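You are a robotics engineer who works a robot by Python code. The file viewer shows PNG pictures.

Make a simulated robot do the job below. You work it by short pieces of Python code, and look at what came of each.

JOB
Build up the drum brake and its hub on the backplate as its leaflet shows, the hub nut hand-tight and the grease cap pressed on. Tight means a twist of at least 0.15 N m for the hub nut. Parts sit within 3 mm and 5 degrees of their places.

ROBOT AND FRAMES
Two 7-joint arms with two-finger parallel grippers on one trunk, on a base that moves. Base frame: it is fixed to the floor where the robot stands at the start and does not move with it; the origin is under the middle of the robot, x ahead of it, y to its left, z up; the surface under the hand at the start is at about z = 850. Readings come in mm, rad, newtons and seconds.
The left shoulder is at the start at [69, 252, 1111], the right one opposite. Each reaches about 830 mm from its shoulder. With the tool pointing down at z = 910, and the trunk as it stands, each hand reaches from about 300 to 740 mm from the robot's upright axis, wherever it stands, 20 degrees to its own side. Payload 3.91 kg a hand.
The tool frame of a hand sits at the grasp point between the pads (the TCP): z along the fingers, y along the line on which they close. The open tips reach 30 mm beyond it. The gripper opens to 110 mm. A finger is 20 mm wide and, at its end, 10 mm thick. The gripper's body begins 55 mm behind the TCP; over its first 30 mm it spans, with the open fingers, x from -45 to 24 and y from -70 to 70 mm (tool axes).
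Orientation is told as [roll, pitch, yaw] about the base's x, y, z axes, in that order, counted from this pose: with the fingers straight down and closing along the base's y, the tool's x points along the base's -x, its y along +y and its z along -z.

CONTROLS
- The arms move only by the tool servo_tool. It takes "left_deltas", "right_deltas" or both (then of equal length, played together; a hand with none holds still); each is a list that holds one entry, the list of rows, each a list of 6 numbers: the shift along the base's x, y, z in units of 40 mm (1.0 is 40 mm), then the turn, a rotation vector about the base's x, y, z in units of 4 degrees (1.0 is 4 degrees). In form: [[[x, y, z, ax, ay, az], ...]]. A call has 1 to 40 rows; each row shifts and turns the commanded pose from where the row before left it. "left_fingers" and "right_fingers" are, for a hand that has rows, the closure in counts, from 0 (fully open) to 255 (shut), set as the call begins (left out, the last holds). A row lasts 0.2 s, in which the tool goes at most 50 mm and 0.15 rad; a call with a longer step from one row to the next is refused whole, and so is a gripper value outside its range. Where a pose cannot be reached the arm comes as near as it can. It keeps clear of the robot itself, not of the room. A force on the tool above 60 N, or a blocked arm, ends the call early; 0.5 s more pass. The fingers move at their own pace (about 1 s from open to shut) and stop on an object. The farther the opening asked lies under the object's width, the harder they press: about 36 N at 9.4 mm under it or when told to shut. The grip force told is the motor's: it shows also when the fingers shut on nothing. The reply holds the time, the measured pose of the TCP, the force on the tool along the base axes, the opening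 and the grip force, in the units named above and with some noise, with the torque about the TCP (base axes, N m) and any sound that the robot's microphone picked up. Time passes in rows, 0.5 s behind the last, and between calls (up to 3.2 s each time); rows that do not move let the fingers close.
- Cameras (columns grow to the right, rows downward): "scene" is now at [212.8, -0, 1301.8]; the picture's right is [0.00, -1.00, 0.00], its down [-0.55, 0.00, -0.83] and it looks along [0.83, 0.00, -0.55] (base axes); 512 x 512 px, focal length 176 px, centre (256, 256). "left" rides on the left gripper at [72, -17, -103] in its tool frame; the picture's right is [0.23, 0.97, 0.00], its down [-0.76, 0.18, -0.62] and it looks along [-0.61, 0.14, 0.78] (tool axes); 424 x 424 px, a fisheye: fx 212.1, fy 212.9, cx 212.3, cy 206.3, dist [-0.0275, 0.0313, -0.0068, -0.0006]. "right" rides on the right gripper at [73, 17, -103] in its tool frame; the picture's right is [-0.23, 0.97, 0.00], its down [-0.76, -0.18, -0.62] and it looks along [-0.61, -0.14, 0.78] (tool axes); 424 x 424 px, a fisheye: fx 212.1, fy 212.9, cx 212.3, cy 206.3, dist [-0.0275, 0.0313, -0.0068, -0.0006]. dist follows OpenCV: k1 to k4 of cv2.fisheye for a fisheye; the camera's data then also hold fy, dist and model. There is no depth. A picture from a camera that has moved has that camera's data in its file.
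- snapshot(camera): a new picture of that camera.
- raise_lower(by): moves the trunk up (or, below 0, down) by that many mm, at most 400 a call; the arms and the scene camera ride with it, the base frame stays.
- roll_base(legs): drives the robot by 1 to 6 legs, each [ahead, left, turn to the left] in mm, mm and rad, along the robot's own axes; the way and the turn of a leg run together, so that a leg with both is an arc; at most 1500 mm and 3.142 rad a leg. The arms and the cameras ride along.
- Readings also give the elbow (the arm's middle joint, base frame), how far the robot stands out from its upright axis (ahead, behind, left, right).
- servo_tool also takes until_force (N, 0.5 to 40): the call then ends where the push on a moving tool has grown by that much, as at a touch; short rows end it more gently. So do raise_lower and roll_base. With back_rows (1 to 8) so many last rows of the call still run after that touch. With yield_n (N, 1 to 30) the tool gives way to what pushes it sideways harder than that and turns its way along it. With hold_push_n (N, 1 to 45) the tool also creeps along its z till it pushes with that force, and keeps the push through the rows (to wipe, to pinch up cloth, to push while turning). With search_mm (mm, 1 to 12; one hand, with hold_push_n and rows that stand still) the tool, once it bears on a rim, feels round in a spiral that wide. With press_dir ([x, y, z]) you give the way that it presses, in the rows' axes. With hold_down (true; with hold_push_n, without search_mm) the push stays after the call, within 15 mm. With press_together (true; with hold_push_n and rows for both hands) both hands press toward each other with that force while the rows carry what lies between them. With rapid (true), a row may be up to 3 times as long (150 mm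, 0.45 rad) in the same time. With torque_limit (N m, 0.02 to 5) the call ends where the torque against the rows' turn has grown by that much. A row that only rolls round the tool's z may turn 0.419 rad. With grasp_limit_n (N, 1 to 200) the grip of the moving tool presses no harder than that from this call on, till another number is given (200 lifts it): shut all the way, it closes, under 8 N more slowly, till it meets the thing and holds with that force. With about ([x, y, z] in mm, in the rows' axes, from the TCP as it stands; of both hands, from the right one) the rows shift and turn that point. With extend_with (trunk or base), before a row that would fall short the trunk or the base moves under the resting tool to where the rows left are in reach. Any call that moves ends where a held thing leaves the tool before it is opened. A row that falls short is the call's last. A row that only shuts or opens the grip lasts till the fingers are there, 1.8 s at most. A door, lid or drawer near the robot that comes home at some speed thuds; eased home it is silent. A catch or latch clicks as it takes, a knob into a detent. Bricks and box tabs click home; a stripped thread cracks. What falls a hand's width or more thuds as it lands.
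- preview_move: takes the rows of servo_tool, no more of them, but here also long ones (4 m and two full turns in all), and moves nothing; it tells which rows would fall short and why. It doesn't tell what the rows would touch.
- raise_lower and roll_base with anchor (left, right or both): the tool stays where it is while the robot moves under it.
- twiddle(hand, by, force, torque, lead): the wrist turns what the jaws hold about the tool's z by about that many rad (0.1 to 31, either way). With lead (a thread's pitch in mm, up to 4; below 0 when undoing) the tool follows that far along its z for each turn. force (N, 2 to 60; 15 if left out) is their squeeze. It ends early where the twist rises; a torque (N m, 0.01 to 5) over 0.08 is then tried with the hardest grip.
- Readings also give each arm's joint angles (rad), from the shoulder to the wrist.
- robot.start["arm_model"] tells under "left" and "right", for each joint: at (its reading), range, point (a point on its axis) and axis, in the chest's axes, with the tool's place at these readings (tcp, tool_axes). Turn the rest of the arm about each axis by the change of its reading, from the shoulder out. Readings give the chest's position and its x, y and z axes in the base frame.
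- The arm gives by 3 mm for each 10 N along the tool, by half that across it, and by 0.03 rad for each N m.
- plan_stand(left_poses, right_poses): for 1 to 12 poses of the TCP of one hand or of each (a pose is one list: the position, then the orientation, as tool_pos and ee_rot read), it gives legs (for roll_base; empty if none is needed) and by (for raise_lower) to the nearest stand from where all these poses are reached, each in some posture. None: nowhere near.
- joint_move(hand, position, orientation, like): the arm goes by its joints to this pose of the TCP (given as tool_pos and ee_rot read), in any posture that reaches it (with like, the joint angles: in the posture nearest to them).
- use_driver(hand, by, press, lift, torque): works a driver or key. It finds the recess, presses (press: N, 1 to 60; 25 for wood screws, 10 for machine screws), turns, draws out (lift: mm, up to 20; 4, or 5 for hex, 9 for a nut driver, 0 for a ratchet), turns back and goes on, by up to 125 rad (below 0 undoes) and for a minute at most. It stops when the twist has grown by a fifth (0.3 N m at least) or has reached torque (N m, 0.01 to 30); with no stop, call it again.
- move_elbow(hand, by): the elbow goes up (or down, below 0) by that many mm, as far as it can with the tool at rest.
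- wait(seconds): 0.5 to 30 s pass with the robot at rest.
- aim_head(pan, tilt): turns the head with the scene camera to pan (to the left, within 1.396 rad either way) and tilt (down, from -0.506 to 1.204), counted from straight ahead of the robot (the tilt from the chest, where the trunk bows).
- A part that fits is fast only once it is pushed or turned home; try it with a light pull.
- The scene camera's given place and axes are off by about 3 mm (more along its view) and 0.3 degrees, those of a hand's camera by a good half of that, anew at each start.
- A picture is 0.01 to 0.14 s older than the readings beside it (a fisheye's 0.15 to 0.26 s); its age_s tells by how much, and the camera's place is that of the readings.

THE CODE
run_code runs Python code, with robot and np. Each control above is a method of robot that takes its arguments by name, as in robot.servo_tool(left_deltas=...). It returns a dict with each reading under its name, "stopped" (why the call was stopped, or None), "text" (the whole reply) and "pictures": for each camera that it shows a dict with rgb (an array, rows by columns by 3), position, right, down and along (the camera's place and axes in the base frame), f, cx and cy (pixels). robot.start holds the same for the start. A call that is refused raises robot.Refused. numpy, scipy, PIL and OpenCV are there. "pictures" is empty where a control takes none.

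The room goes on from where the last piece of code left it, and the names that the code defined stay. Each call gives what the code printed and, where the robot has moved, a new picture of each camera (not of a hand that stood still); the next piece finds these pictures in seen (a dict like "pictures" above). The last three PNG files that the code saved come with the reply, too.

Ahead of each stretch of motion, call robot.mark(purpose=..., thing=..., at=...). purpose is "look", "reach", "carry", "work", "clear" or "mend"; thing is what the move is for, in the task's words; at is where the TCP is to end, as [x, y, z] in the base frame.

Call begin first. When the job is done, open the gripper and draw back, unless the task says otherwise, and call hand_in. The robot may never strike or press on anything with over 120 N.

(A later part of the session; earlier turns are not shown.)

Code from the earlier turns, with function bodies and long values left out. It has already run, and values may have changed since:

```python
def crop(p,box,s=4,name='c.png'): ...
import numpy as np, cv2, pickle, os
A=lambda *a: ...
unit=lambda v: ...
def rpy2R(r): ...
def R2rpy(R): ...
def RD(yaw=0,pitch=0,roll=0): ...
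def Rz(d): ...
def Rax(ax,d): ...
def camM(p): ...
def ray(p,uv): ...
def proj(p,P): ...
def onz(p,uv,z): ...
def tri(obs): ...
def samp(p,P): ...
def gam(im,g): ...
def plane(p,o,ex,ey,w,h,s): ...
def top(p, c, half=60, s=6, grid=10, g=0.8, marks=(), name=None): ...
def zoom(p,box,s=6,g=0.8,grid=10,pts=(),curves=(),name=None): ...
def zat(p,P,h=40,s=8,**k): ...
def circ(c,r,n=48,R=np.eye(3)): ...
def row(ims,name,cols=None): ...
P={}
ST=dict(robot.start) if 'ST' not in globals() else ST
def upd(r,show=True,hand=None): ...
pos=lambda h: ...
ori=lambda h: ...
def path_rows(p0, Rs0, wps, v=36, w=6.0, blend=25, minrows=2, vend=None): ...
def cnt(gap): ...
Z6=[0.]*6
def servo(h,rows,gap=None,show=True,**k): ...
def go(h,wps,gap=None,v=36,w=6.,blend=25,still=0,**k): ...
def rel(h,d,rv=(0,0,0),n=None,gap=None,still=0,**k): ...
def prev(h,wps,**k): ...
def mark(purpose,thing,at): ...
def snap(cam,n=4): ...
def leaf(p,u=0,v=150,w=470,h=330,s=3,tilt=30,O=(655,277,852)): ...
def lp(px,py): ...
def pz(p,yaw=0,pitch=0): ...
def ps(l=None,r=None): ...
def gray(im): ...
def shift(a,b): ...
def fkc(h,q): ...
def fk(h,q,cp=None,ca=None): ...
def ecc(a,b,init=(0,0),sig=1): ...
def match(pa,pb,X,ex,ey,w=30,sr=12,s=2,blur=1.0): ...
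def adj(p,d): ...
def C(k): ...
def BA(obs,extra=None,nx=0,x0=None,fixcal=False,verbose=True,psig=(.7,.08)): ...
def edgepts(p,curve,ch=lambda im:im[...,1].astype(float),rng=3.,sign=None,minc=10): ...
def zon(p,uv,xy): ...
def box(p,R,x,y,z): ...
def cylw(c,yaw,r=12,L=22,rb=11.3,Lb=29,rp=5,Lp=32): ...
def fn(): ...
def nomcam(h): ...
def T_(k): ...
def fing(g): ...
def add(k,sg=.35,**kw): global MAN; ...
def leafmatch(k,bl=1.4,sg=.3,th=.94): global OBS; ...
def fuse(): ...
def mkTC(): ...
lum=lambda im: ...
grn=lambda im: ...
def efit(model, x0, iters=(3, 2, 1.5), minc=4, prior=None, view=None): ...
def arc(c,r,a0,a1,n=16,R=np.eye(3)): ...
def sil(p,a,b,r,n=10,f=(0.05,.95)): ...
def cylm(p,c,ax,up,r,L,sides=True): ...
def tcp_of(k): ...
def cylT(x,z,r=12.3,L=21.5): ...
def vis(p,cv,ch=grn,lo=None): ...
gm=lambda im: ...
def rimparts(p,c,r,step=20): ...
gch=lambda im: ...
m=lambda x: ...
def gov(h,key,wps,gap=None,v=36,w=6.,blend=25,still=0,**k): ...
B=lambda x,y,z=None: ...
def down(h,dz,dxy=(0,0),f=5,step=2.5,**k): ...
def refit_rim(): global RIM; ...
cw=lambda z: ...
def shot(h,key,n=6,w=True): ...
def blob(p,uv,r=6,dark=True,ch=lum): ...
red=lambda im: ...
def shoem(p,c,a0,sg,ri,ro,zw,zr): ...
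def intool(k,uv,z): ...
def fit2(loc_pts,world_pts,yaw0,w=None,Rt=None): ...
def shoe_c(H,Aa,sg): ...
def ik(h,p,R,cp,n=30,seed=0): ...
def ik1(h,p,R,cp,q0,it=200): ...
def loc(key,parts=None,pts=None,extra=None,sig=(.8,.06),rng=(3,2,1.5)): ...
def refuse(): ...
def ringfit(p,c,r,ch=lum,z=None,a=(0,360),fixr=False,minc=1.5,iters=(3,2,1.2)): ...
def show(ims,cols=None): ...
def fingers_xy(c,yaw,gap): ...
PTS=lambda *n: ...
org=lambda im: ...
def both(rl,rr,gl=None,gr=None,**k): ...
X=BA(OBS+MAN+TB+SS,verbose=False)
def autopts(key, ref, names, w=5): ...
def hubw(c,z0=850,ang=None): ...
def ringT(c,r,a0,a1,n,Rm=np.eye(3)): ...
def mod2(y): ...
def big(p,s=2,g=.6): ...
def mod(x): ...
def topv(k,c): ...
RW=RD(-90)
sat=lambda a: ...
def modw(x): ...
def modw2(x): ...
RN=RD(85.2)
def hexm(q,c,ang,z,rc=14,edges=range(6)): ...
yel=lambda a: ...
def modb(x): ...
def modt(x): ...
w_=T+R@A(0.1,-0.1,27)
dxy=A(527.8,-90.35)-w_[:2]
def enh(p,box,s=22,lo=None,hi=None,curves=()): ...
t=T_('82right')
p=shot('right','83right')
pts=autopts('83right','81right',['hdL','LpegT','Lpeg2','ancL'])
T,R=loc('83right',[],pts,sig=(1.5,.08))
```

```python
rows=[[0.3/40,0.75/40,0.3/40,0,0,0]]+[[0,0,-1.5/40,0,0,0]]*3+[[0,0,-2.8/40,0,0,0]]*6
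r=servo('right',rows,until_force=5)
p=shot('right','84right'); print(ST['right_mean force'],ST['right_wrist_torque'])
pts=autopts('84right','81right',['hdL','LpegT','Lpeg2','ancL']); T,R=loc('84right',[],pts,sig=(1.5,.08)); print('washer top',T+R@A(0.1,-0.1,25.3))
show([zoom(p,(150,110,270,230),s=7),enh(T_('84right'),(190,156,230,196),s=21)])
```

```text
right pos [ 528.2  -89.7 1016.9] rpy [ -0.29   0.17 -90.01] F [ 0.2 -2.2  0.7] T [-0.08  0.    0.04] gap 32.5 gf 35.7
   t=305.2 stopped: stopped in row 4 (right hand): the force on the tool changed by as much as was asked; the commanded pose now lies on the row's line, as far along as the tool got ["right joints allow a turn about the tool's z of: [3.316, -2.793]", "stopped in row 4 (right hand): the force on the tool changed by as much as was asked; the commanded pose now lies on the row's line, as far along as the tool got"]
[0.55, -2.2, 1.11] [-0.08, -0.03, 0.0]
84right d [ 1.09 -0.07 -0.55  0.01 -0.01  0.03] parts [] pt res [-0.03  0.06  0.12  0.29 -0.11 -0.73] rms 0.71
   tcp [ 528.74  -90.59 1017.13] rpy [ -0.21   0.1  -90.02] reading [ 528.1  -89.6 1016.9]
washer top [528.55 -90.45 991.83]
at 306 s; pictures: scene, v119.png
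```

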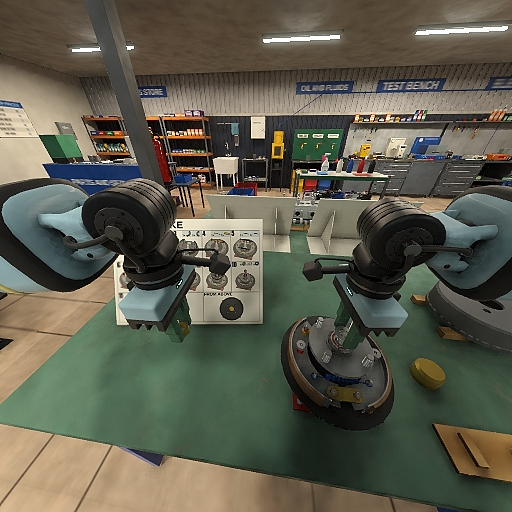

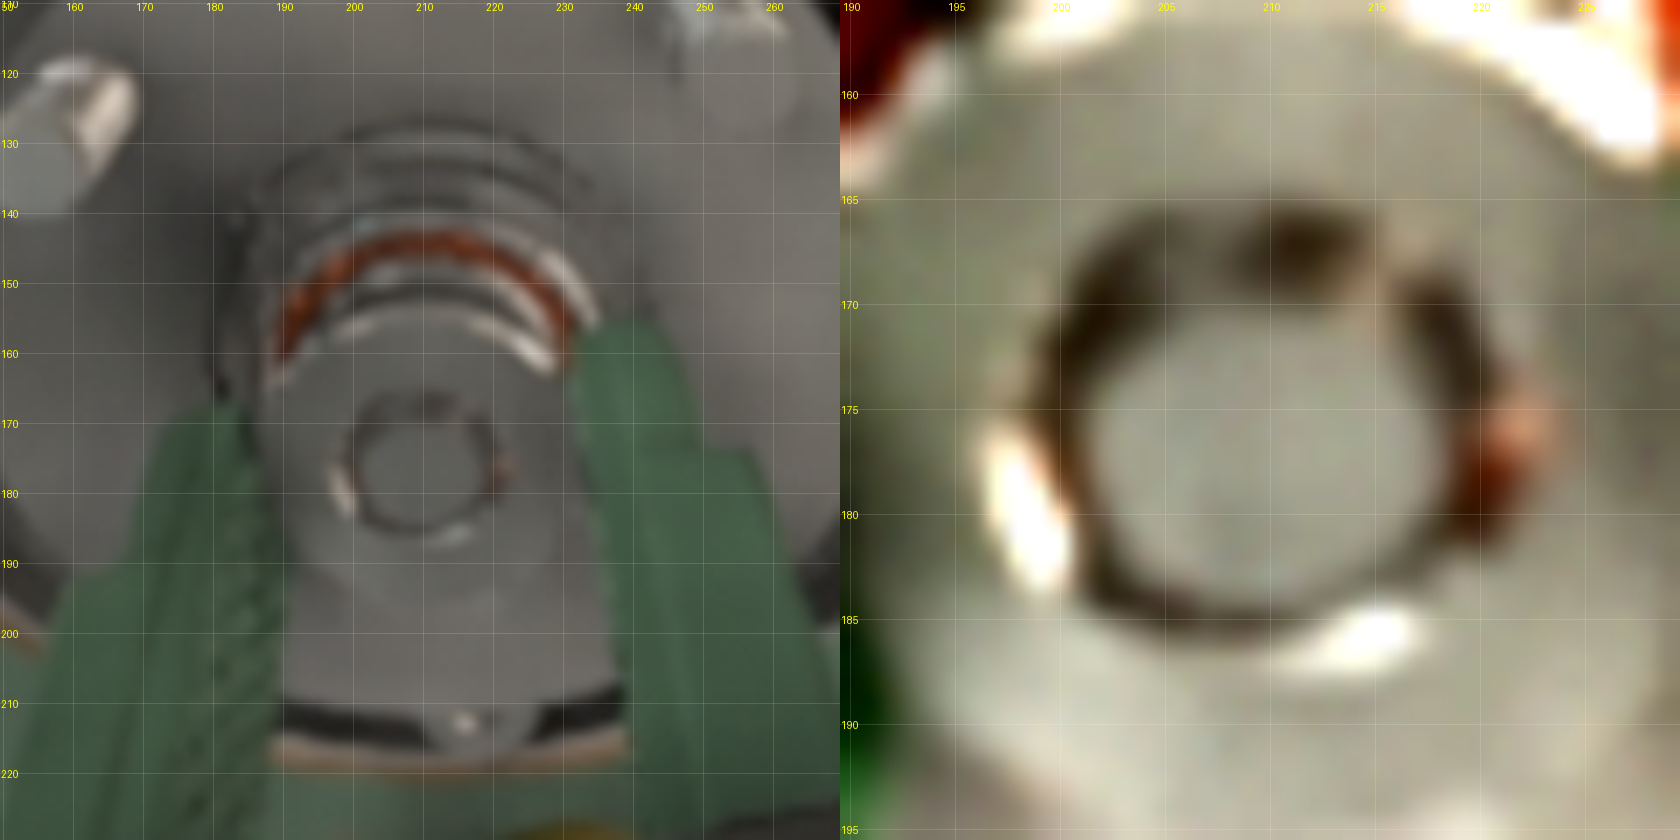

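```python
r=servo('right',[[-0.25/40,-0.55/40,0,0,0,0]],show=False)
r=servo('right',[Z6]*2,hold_push_n=9,search_mm=1.5)
print([ (k,v) for k,v in r.items() if 'touch' in k or 'search' in k or 'heard' in k])
p=shot('right','85right'); print(ST['right_mean force'],ST['right_wrist_torque'])
pts=autopts('85right','81right',['hdL','LpegT','Lpeg2','ancL']); T,R=loc('85right',[],pts,sig=(1.5,.08)); print('washer top',T+R@A(0.1,-0.1,25.3))
show([zoom(p,(150,110,270,230),s=7),enh(T_('85right'),(180,146,240,206),s=14)])
```

```text
right pos [ 528.3  -91.5 1001.4] rpy [ -0.06   0.52 -89.9 ] F [0.3 0.1 0.5] T [-0.01 -0.04 -0.02] gap 32.5 gf 35.8
   t=309.3 stopped: stopped in row 2 (right hand): it sank and bears again, or is held from two sides; the commanded pose is now the measured one ["right joints allow a turn about the tool's z of: [3.316, -2.793]", 'the right tool went since the first touch: [-0.1, -0.7, -14.4]', 'stopped in row 2 (right hand): it sank and bears again, or is held from two sides; the commanded pose is now the measured one']
[('the right tool went since the first touch', [-0.1, -0.7, -14.4])]
[0.22, 0.17, 0.56] [-0.03, -0.03, 0.02]
85right d [ 0.82  0.38 -0.11 -0.    0.01  0.  ] parts [] pt res [-0.05 -0.09 -0.01  0.14 -0.05 -0.69  0.15  0.48] rms 0.69
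   tcp [ 528.52  -91.92 1001.87] rpy [ -0.     0.57 -89.9 ] reading [ 528.3  -91.5 1001.4]
washer top [528.42 -91.56 976.58]
at 310 s; pictures: scene, right, v120.png
```

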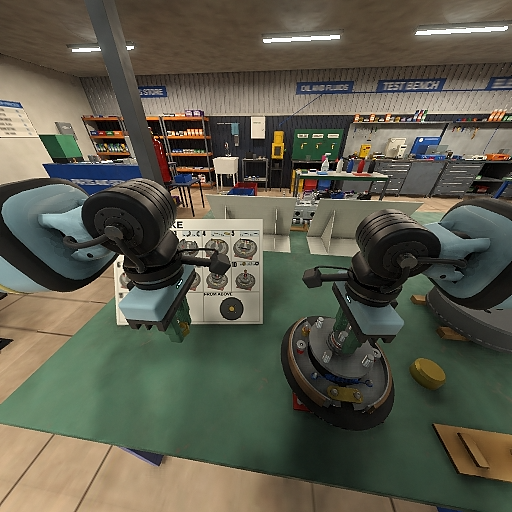

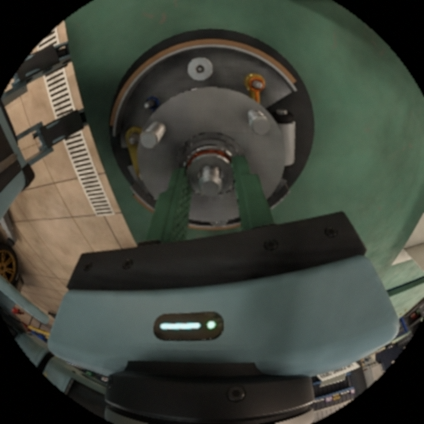

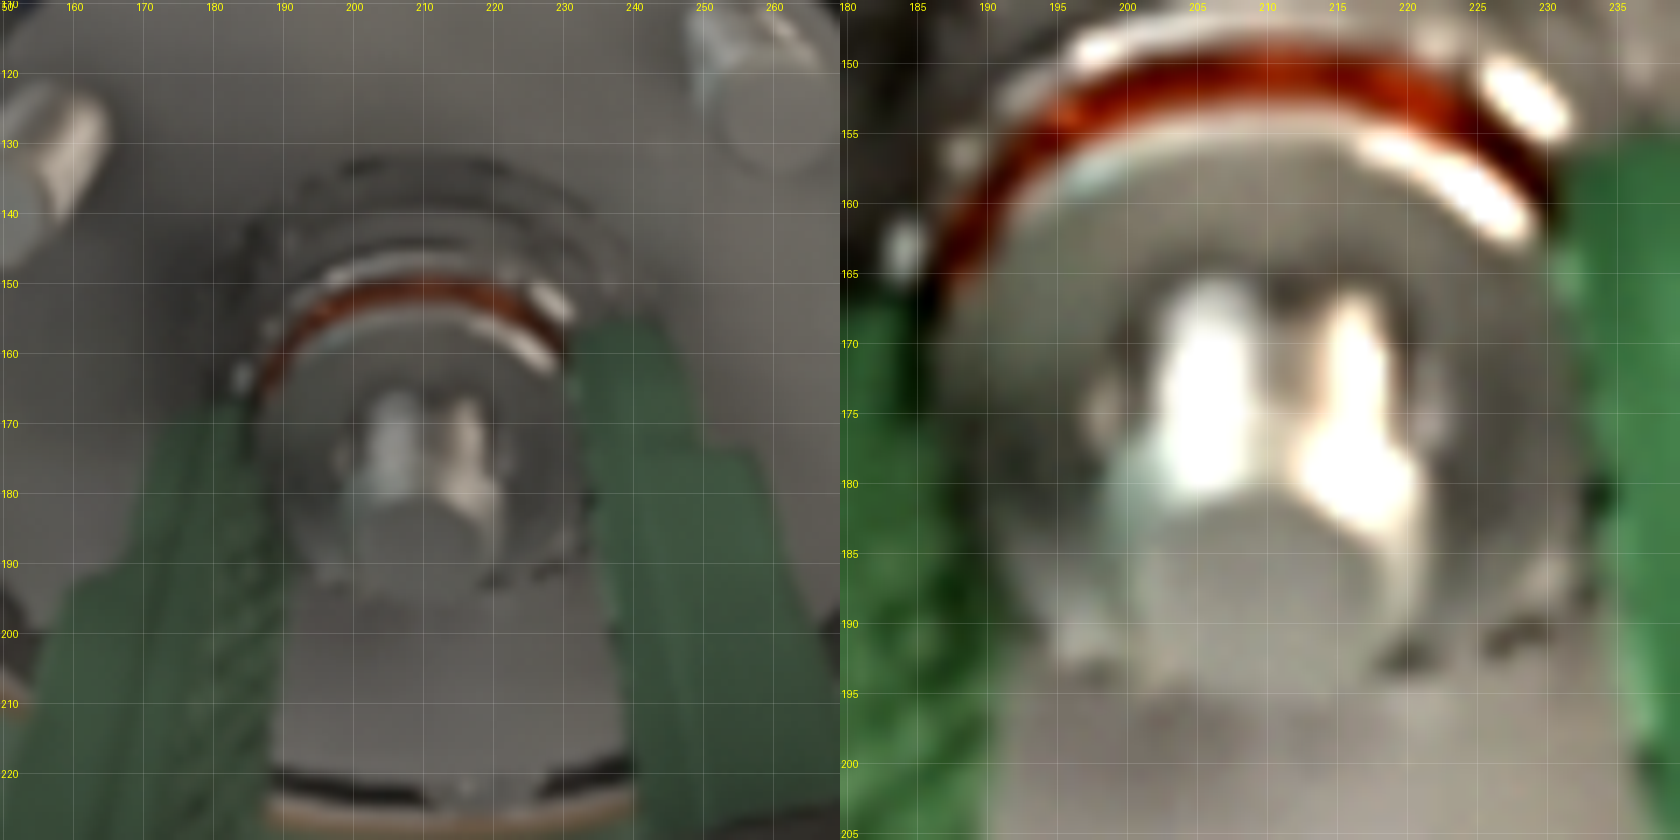

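```python
mark('clear','washer',[520,-370,1055])
r=rel('right',(0,0,0.8),n=1,gap=44)
p=shot('right','86right')
p0=pos('right'); RDr=RD(-90,25); RDl=RD(90,25)
wr=[(A(p0[0],p0[1],1040),RW),(A(522,-200,1055),RD(-90,10)),(A(520,-370,1055),RDr)]
print(prev('right',wr))
show([zoom(C('85right'),(150,110,270,230),s=7),zoom(p,(150,110,270,230),s=7)])
```

```text
right pos [ 528.3  -91.5 1001.4] rpy [ -0.06   0.63 -89.9 ] F [-0.2 -0.5  0. ] T [-0.01  0.03  0.  ] gap 44.3 gf 0.1
   t=310.4 stopped: None ["right joints allow a turn about the tool's z of: [3.316, -2.793]"]
every row is in reach
{'stopped': None, 'text': 'every row is in reach', 'every row is in reach': '', 'pictures': {}}
at 311 s; pictures: scene, right, v121.png
```

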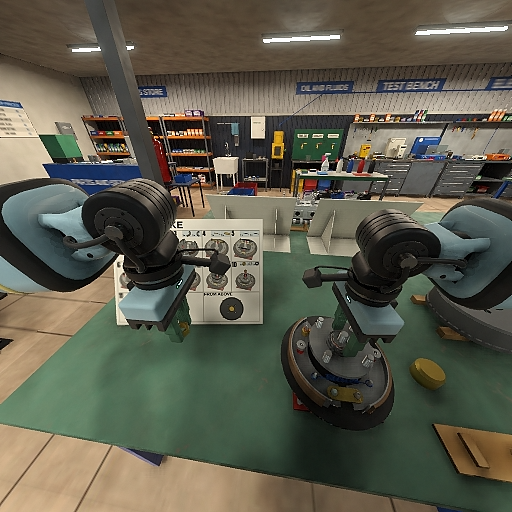

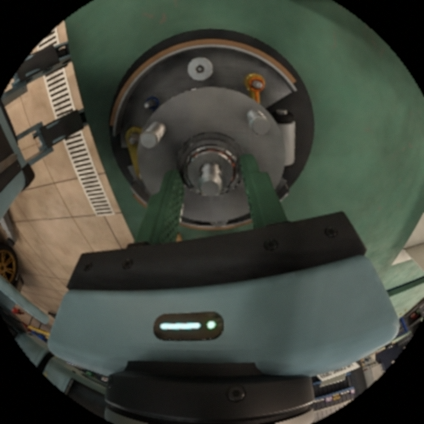

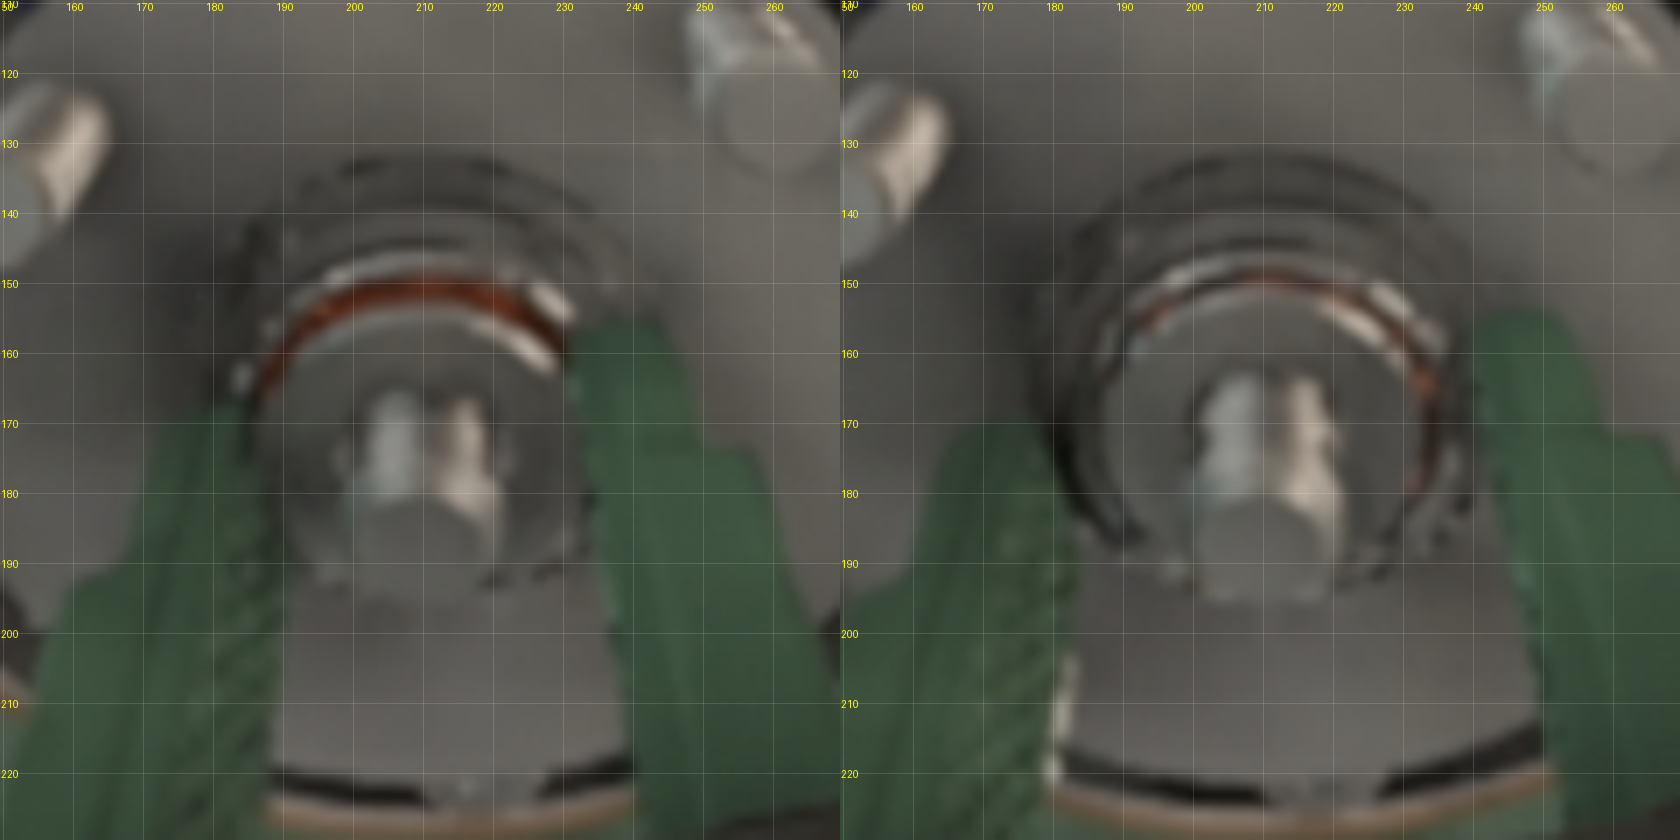

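```python
for k in ['55right','56right','57right','58right']:
    if k in P: print(k,tcp_of(k)[0],np.degrees(R2rpy(tcp_of(k)[1])))
s0=C('0scene'); print(onz(s0,(264.3,266.5),890),onz(s0,(264.3,266.5),887))
sc=onz(s0,(264.3,266.5),889)
ims=[zat(C(k),sc,h=45,s=7) for k in ['55right','56right']]+[zat(C('56scene'),sc,h=22,s=14)]
show(ims)
```

```text
55right [527.62 -91.46 943.14] [-0.08 -0.1  -7.08]
56right [749.02 -40.4  944.97] [-0.07 -0.02 -7.05]
57right [ 527.53  -90.18 1047.67] [ 0.45 -0.05 -7.05]
58right [528.91 -91.31 967.05] [ 0.42 -0.19 -7.09]
[748.02 -37.25 890.  ] [751.96 -37.52 887.  ]
at 311 s; pictures: v122.png
```

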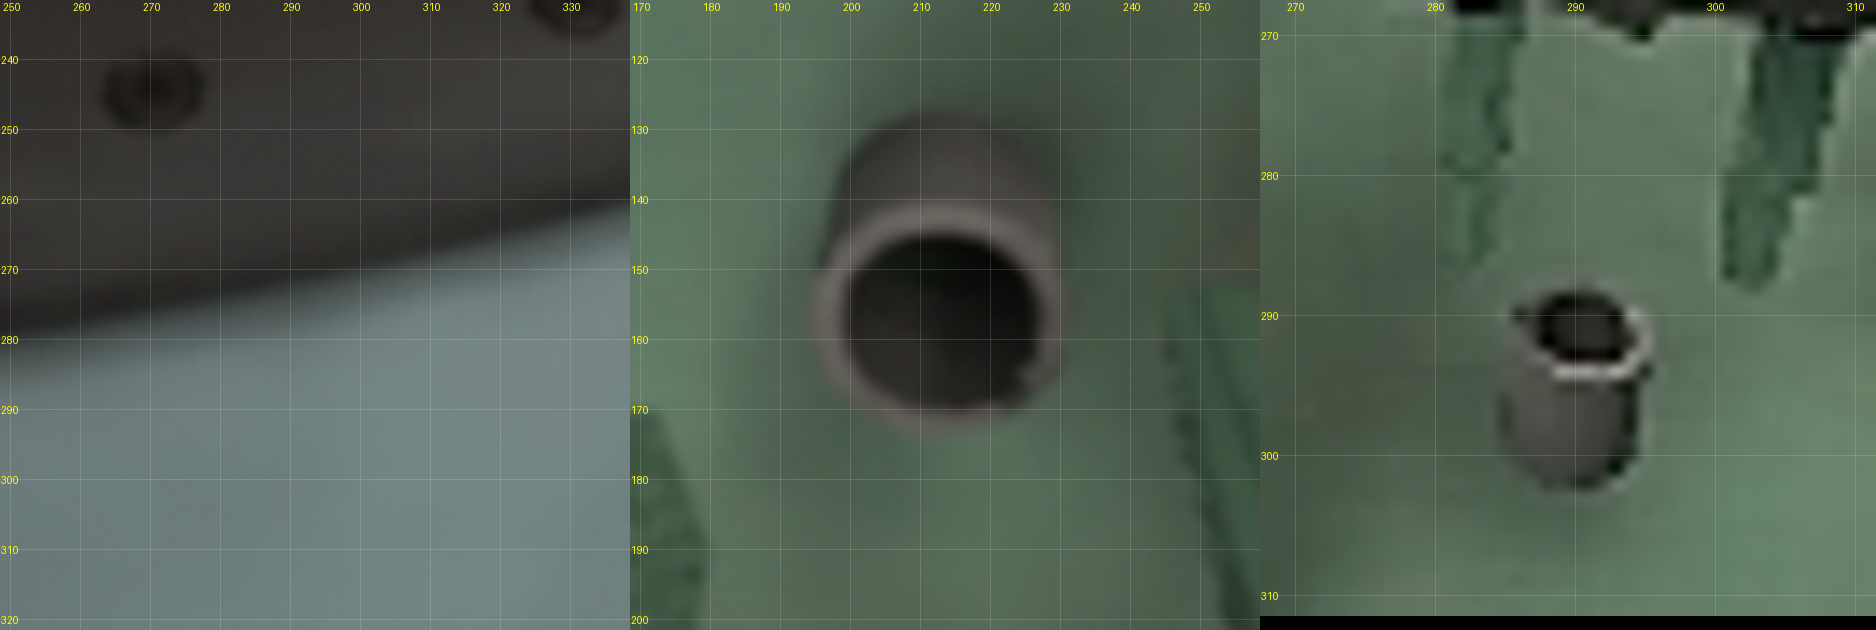

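```python
q=C('56right')
def mods(x): return [(q,arc([x[0],x[1],x[2]],x[3],-100,90,30),gm,0),(q,arc([x[0],x[1],x[2]],x[4],0,360,40),lum,0),(q,arc([x[0],x[1],850],x[3],115,225,20),gm,0)]
x=efit(mods,[750,-39,889,16,12.5],minc=1)
show([zat(q,sc,h=35,s=12,curves=[m[1] for m in mods(x)])])
```

```text
fit [750.28 -38.68 887.51  15.7   12.2 ] rms 0.26 n [30, 38, 20]
at 311 s; pictures: v123.png
```

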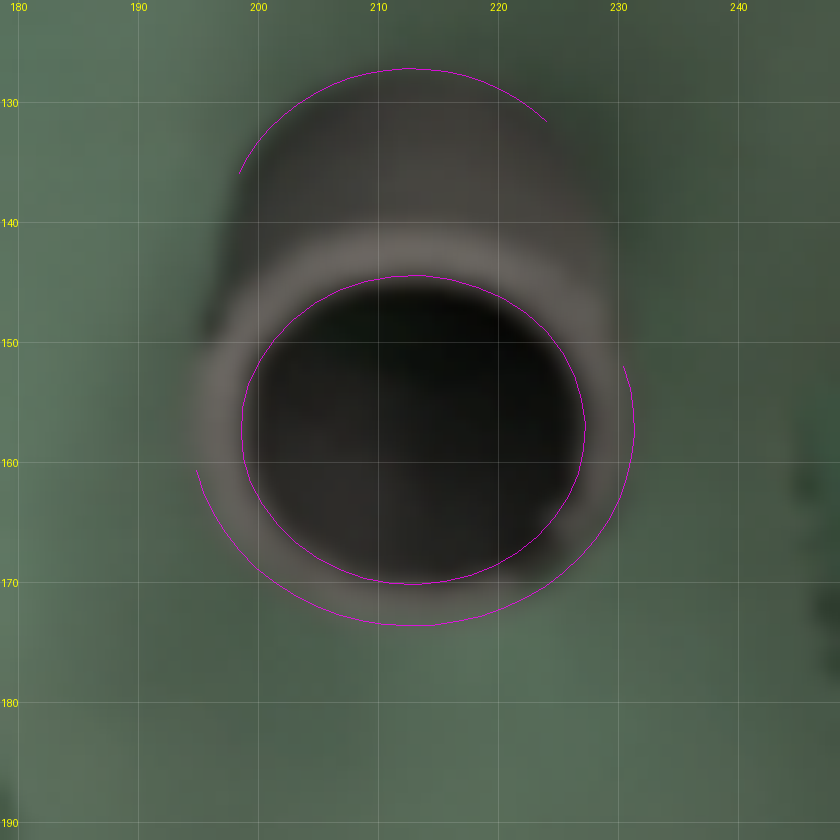

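```python
rr=path_rows(pos('right'),ori('right'),wr,34,6,25)
rl=[Z6]*3+path_rows(pos('left'),ori('left'),[(A(527.7,-40,1040),RN),(A(527.9,-90.6,1034),RN)],32,6,25)
print(len(rr),len(rl))
mark('carry','hub nut',[527.9,-90.6,1021])
r=both(rl,rr)
l=shot('left','87left'); s=shot('scene','87scene',w=False); p=shot('right','87right',w=False)
show([zoom(l,(110,40,310,240),s=7,pts=[X[n] for n in ['hdR','RpegT','Rpeg2','ancR','sp','ancL']])])
```

```text
12 15
left pos [ 528.9  -72.4 1035.8] rpy [ 0.   -0.06 85.08] F [-0.3  1.  -0.7] T [0.   0.01 0.02] gap 23.1 gf 35.9
right pos [ 520.6 -370.9 1056.3] rpy [  0.11  24.98 -90.01] F [ 0.2 -0.1  0.6] T [-0.03  0.   -0.01] gap 44.3 gf 0.1
   t=314.2 stopped: None ["left hand out of reach, approached as far as the arm can: row 14 (row 14: the arm would meet the robot's body; short by 11.0 mm and 0.0 rad)", "left joints allow a turn about the tool's z of: [2.793, 0.0]", "right joints allow a turn about the tool's z of: [4.189, -1.745]"]
at 315 s; pictures: scene, right, left, v124.png
```

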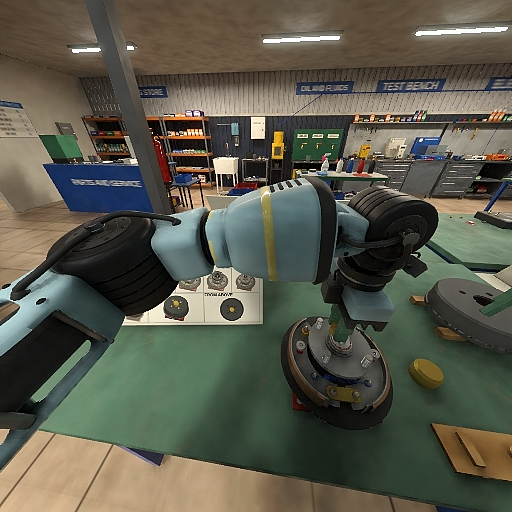

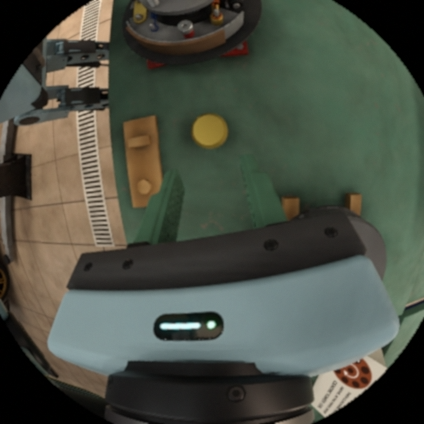

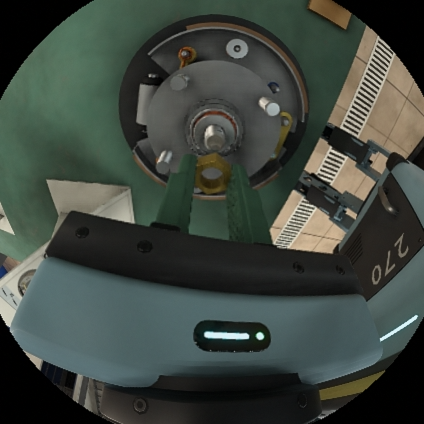

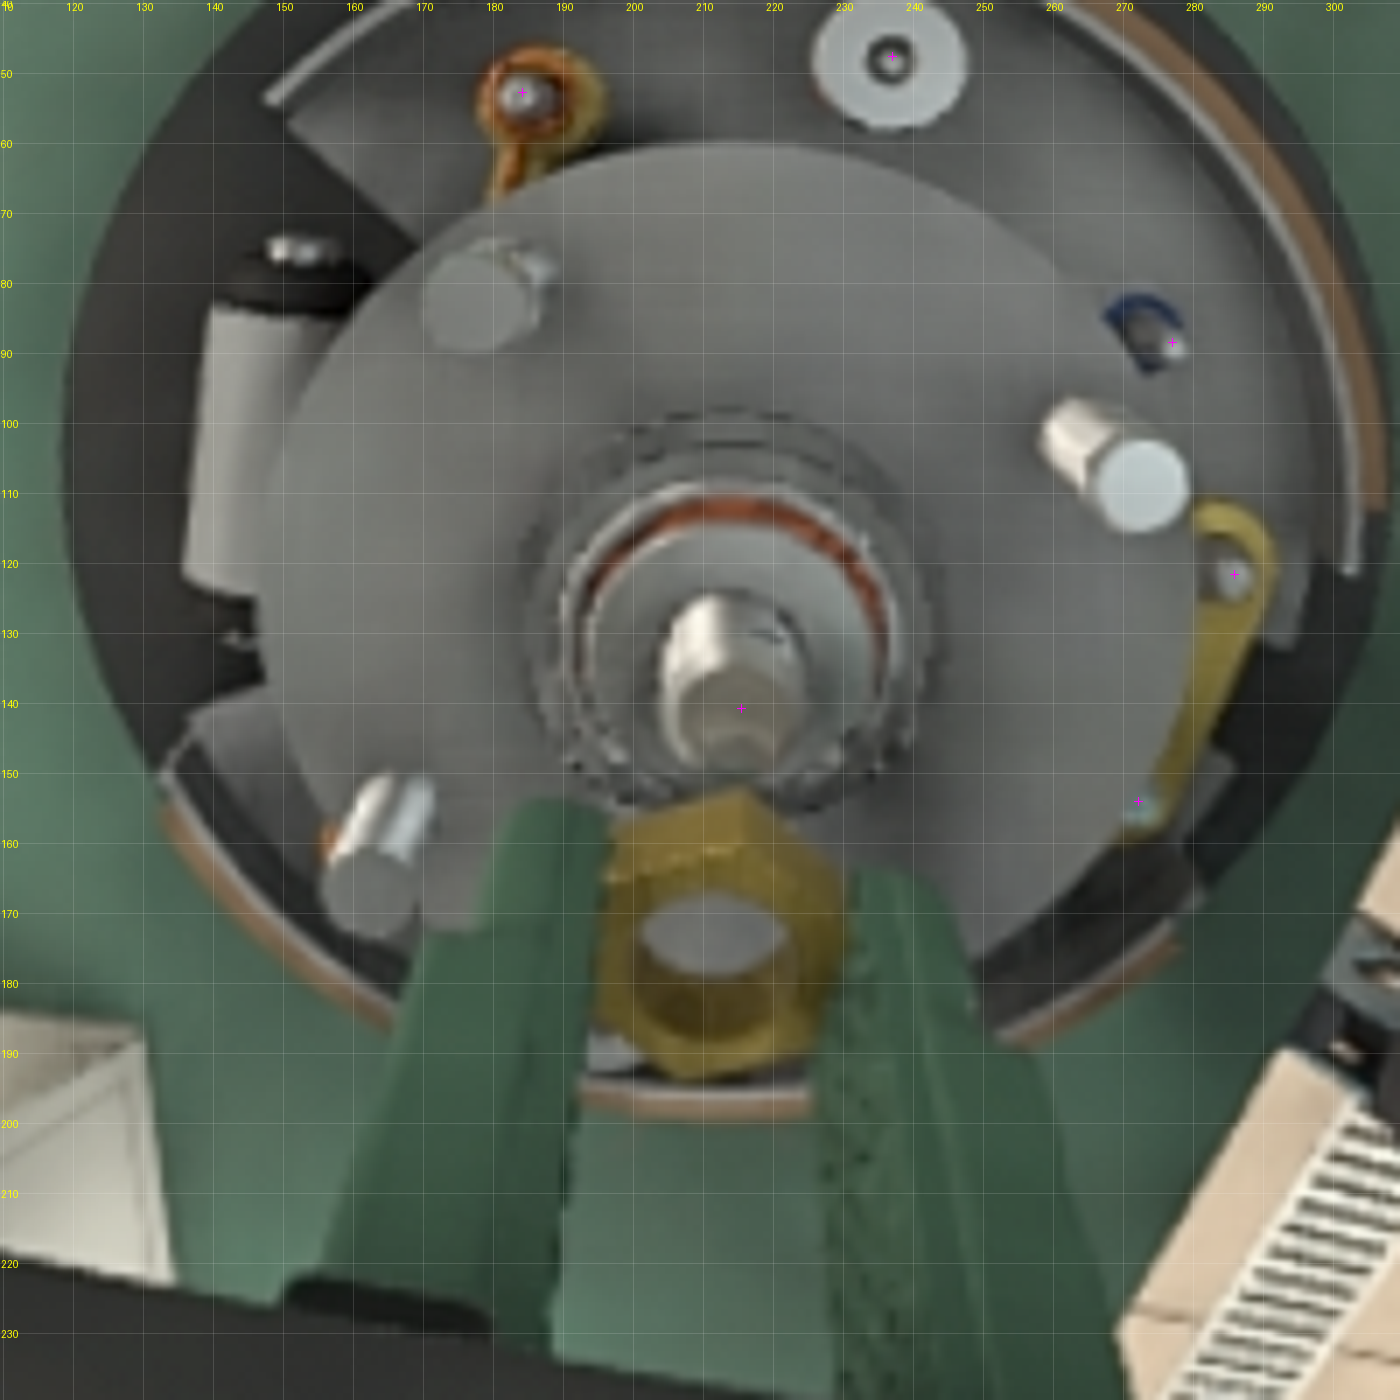

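```python
print(ST['right_elbow'],ST['left_elbow'],ST['stands out'])
show([big(C('6scene')),big(C('64right'))])
show([big(C('18scene')),big(C('63right'))])
```

```text
[231.0, -502.8, 1130.8] [500.6, 232.2, 1184.4] [464.0, 297.0, 318.0, 643.0]
at 315 s; pictures: v125.png, v126.png
```

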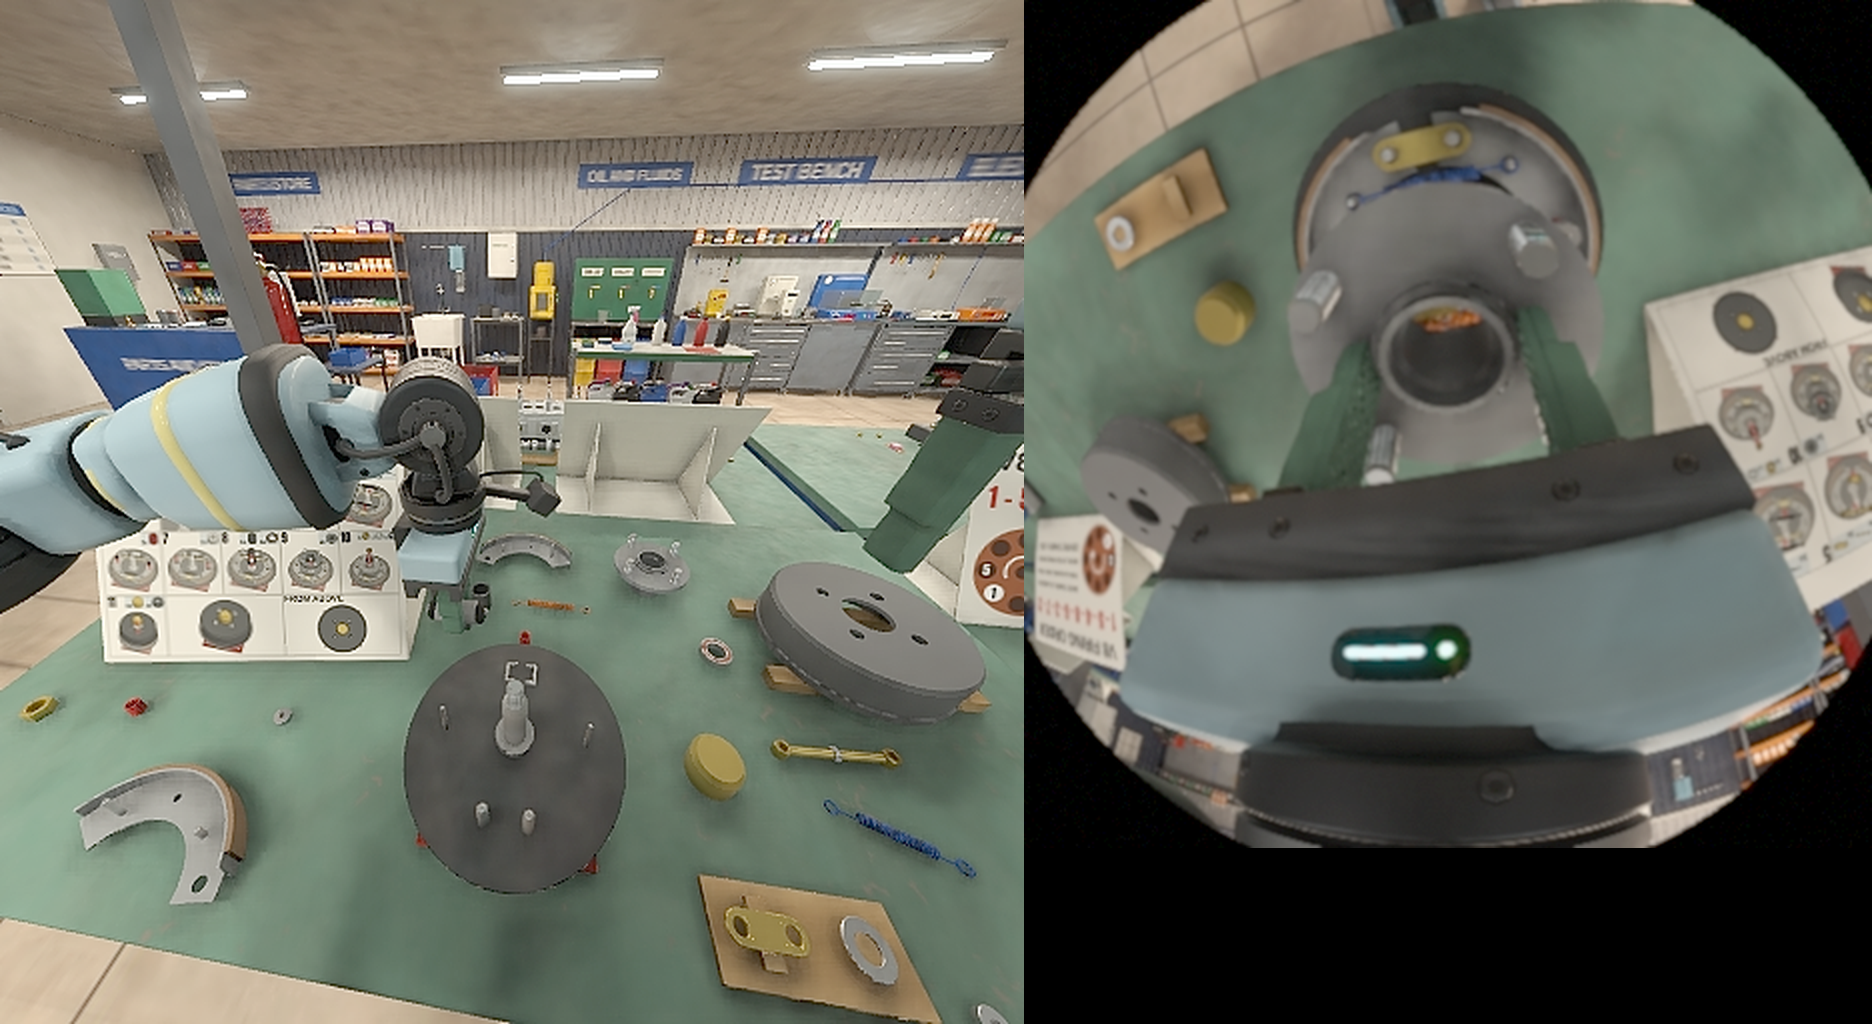

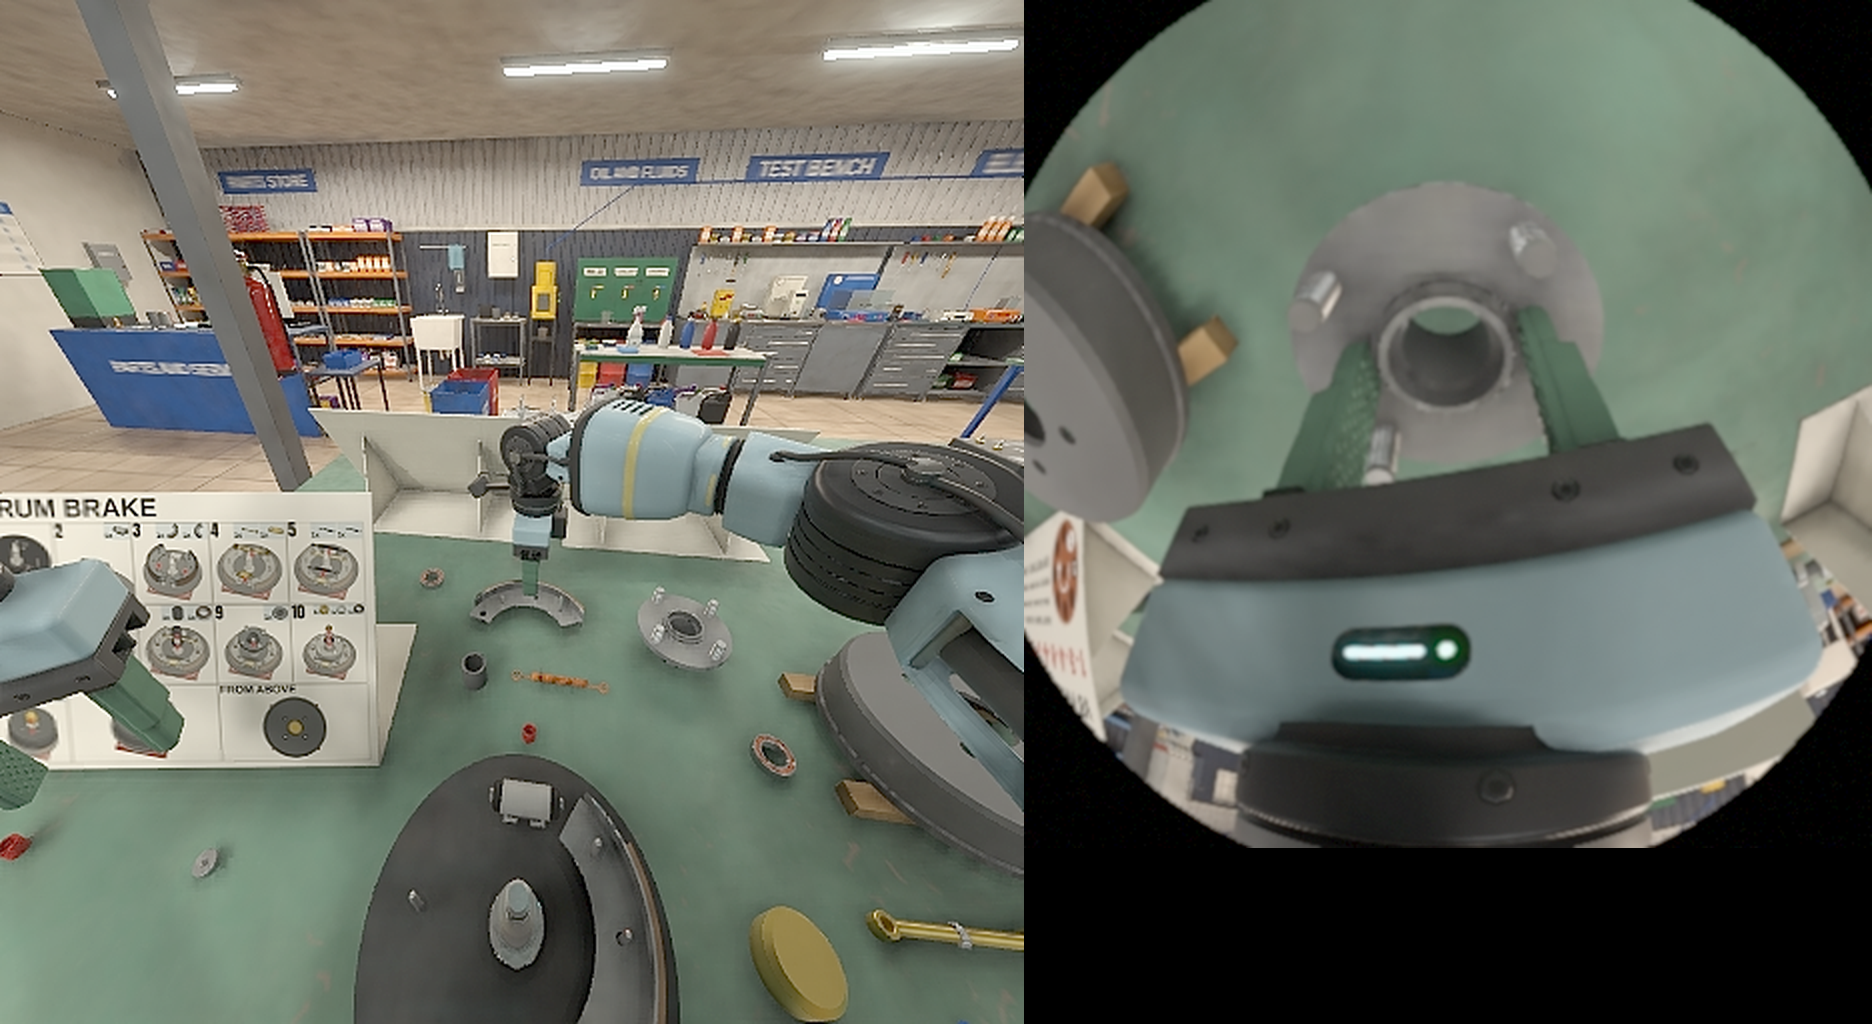

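```python
s6=C('6scene'); q=C('64right')
print(onz(s6,(478,311.5),850),onz(s6,(511,313),850),onz(s6,(451,286),853))
print(onz(q,(44,257),850),onz(q,(7,259),850))
D=A(662.2,-560.9,930)
cv=[arc(D,107,0,360,80),arc(D-[0,0,55],111,0,360,80),arc(D,29,0,360,30)]+[arc(D+50*A(np.cos(np.radians(37.8+90*k)),np.sin(np.radians(37.8+90*k)),0),6.5,0,360,16) for k in range(4)]
show([zoom(s6,(355,270,505,375),s=9,curves=cv),zoom(C('63right'),(0,70,110,270),s=5,g=.5,curves=cv)])
show([zoom(s6,(355,270,505,375),s=9,g=1),zoom(C('63right'),(0,70,110,270),s=5,g=.5)])
```

```text
[ 709.13 -788.14  850.  ] [ 703.01 -885.33  850.  ] [ 820.59 -804.99  853.  ]
[ 714.53 -813.32  850.  ] [  667.22 -1157.72   850.  ]
at 315 s; pictures: v127.png, v128.png
```

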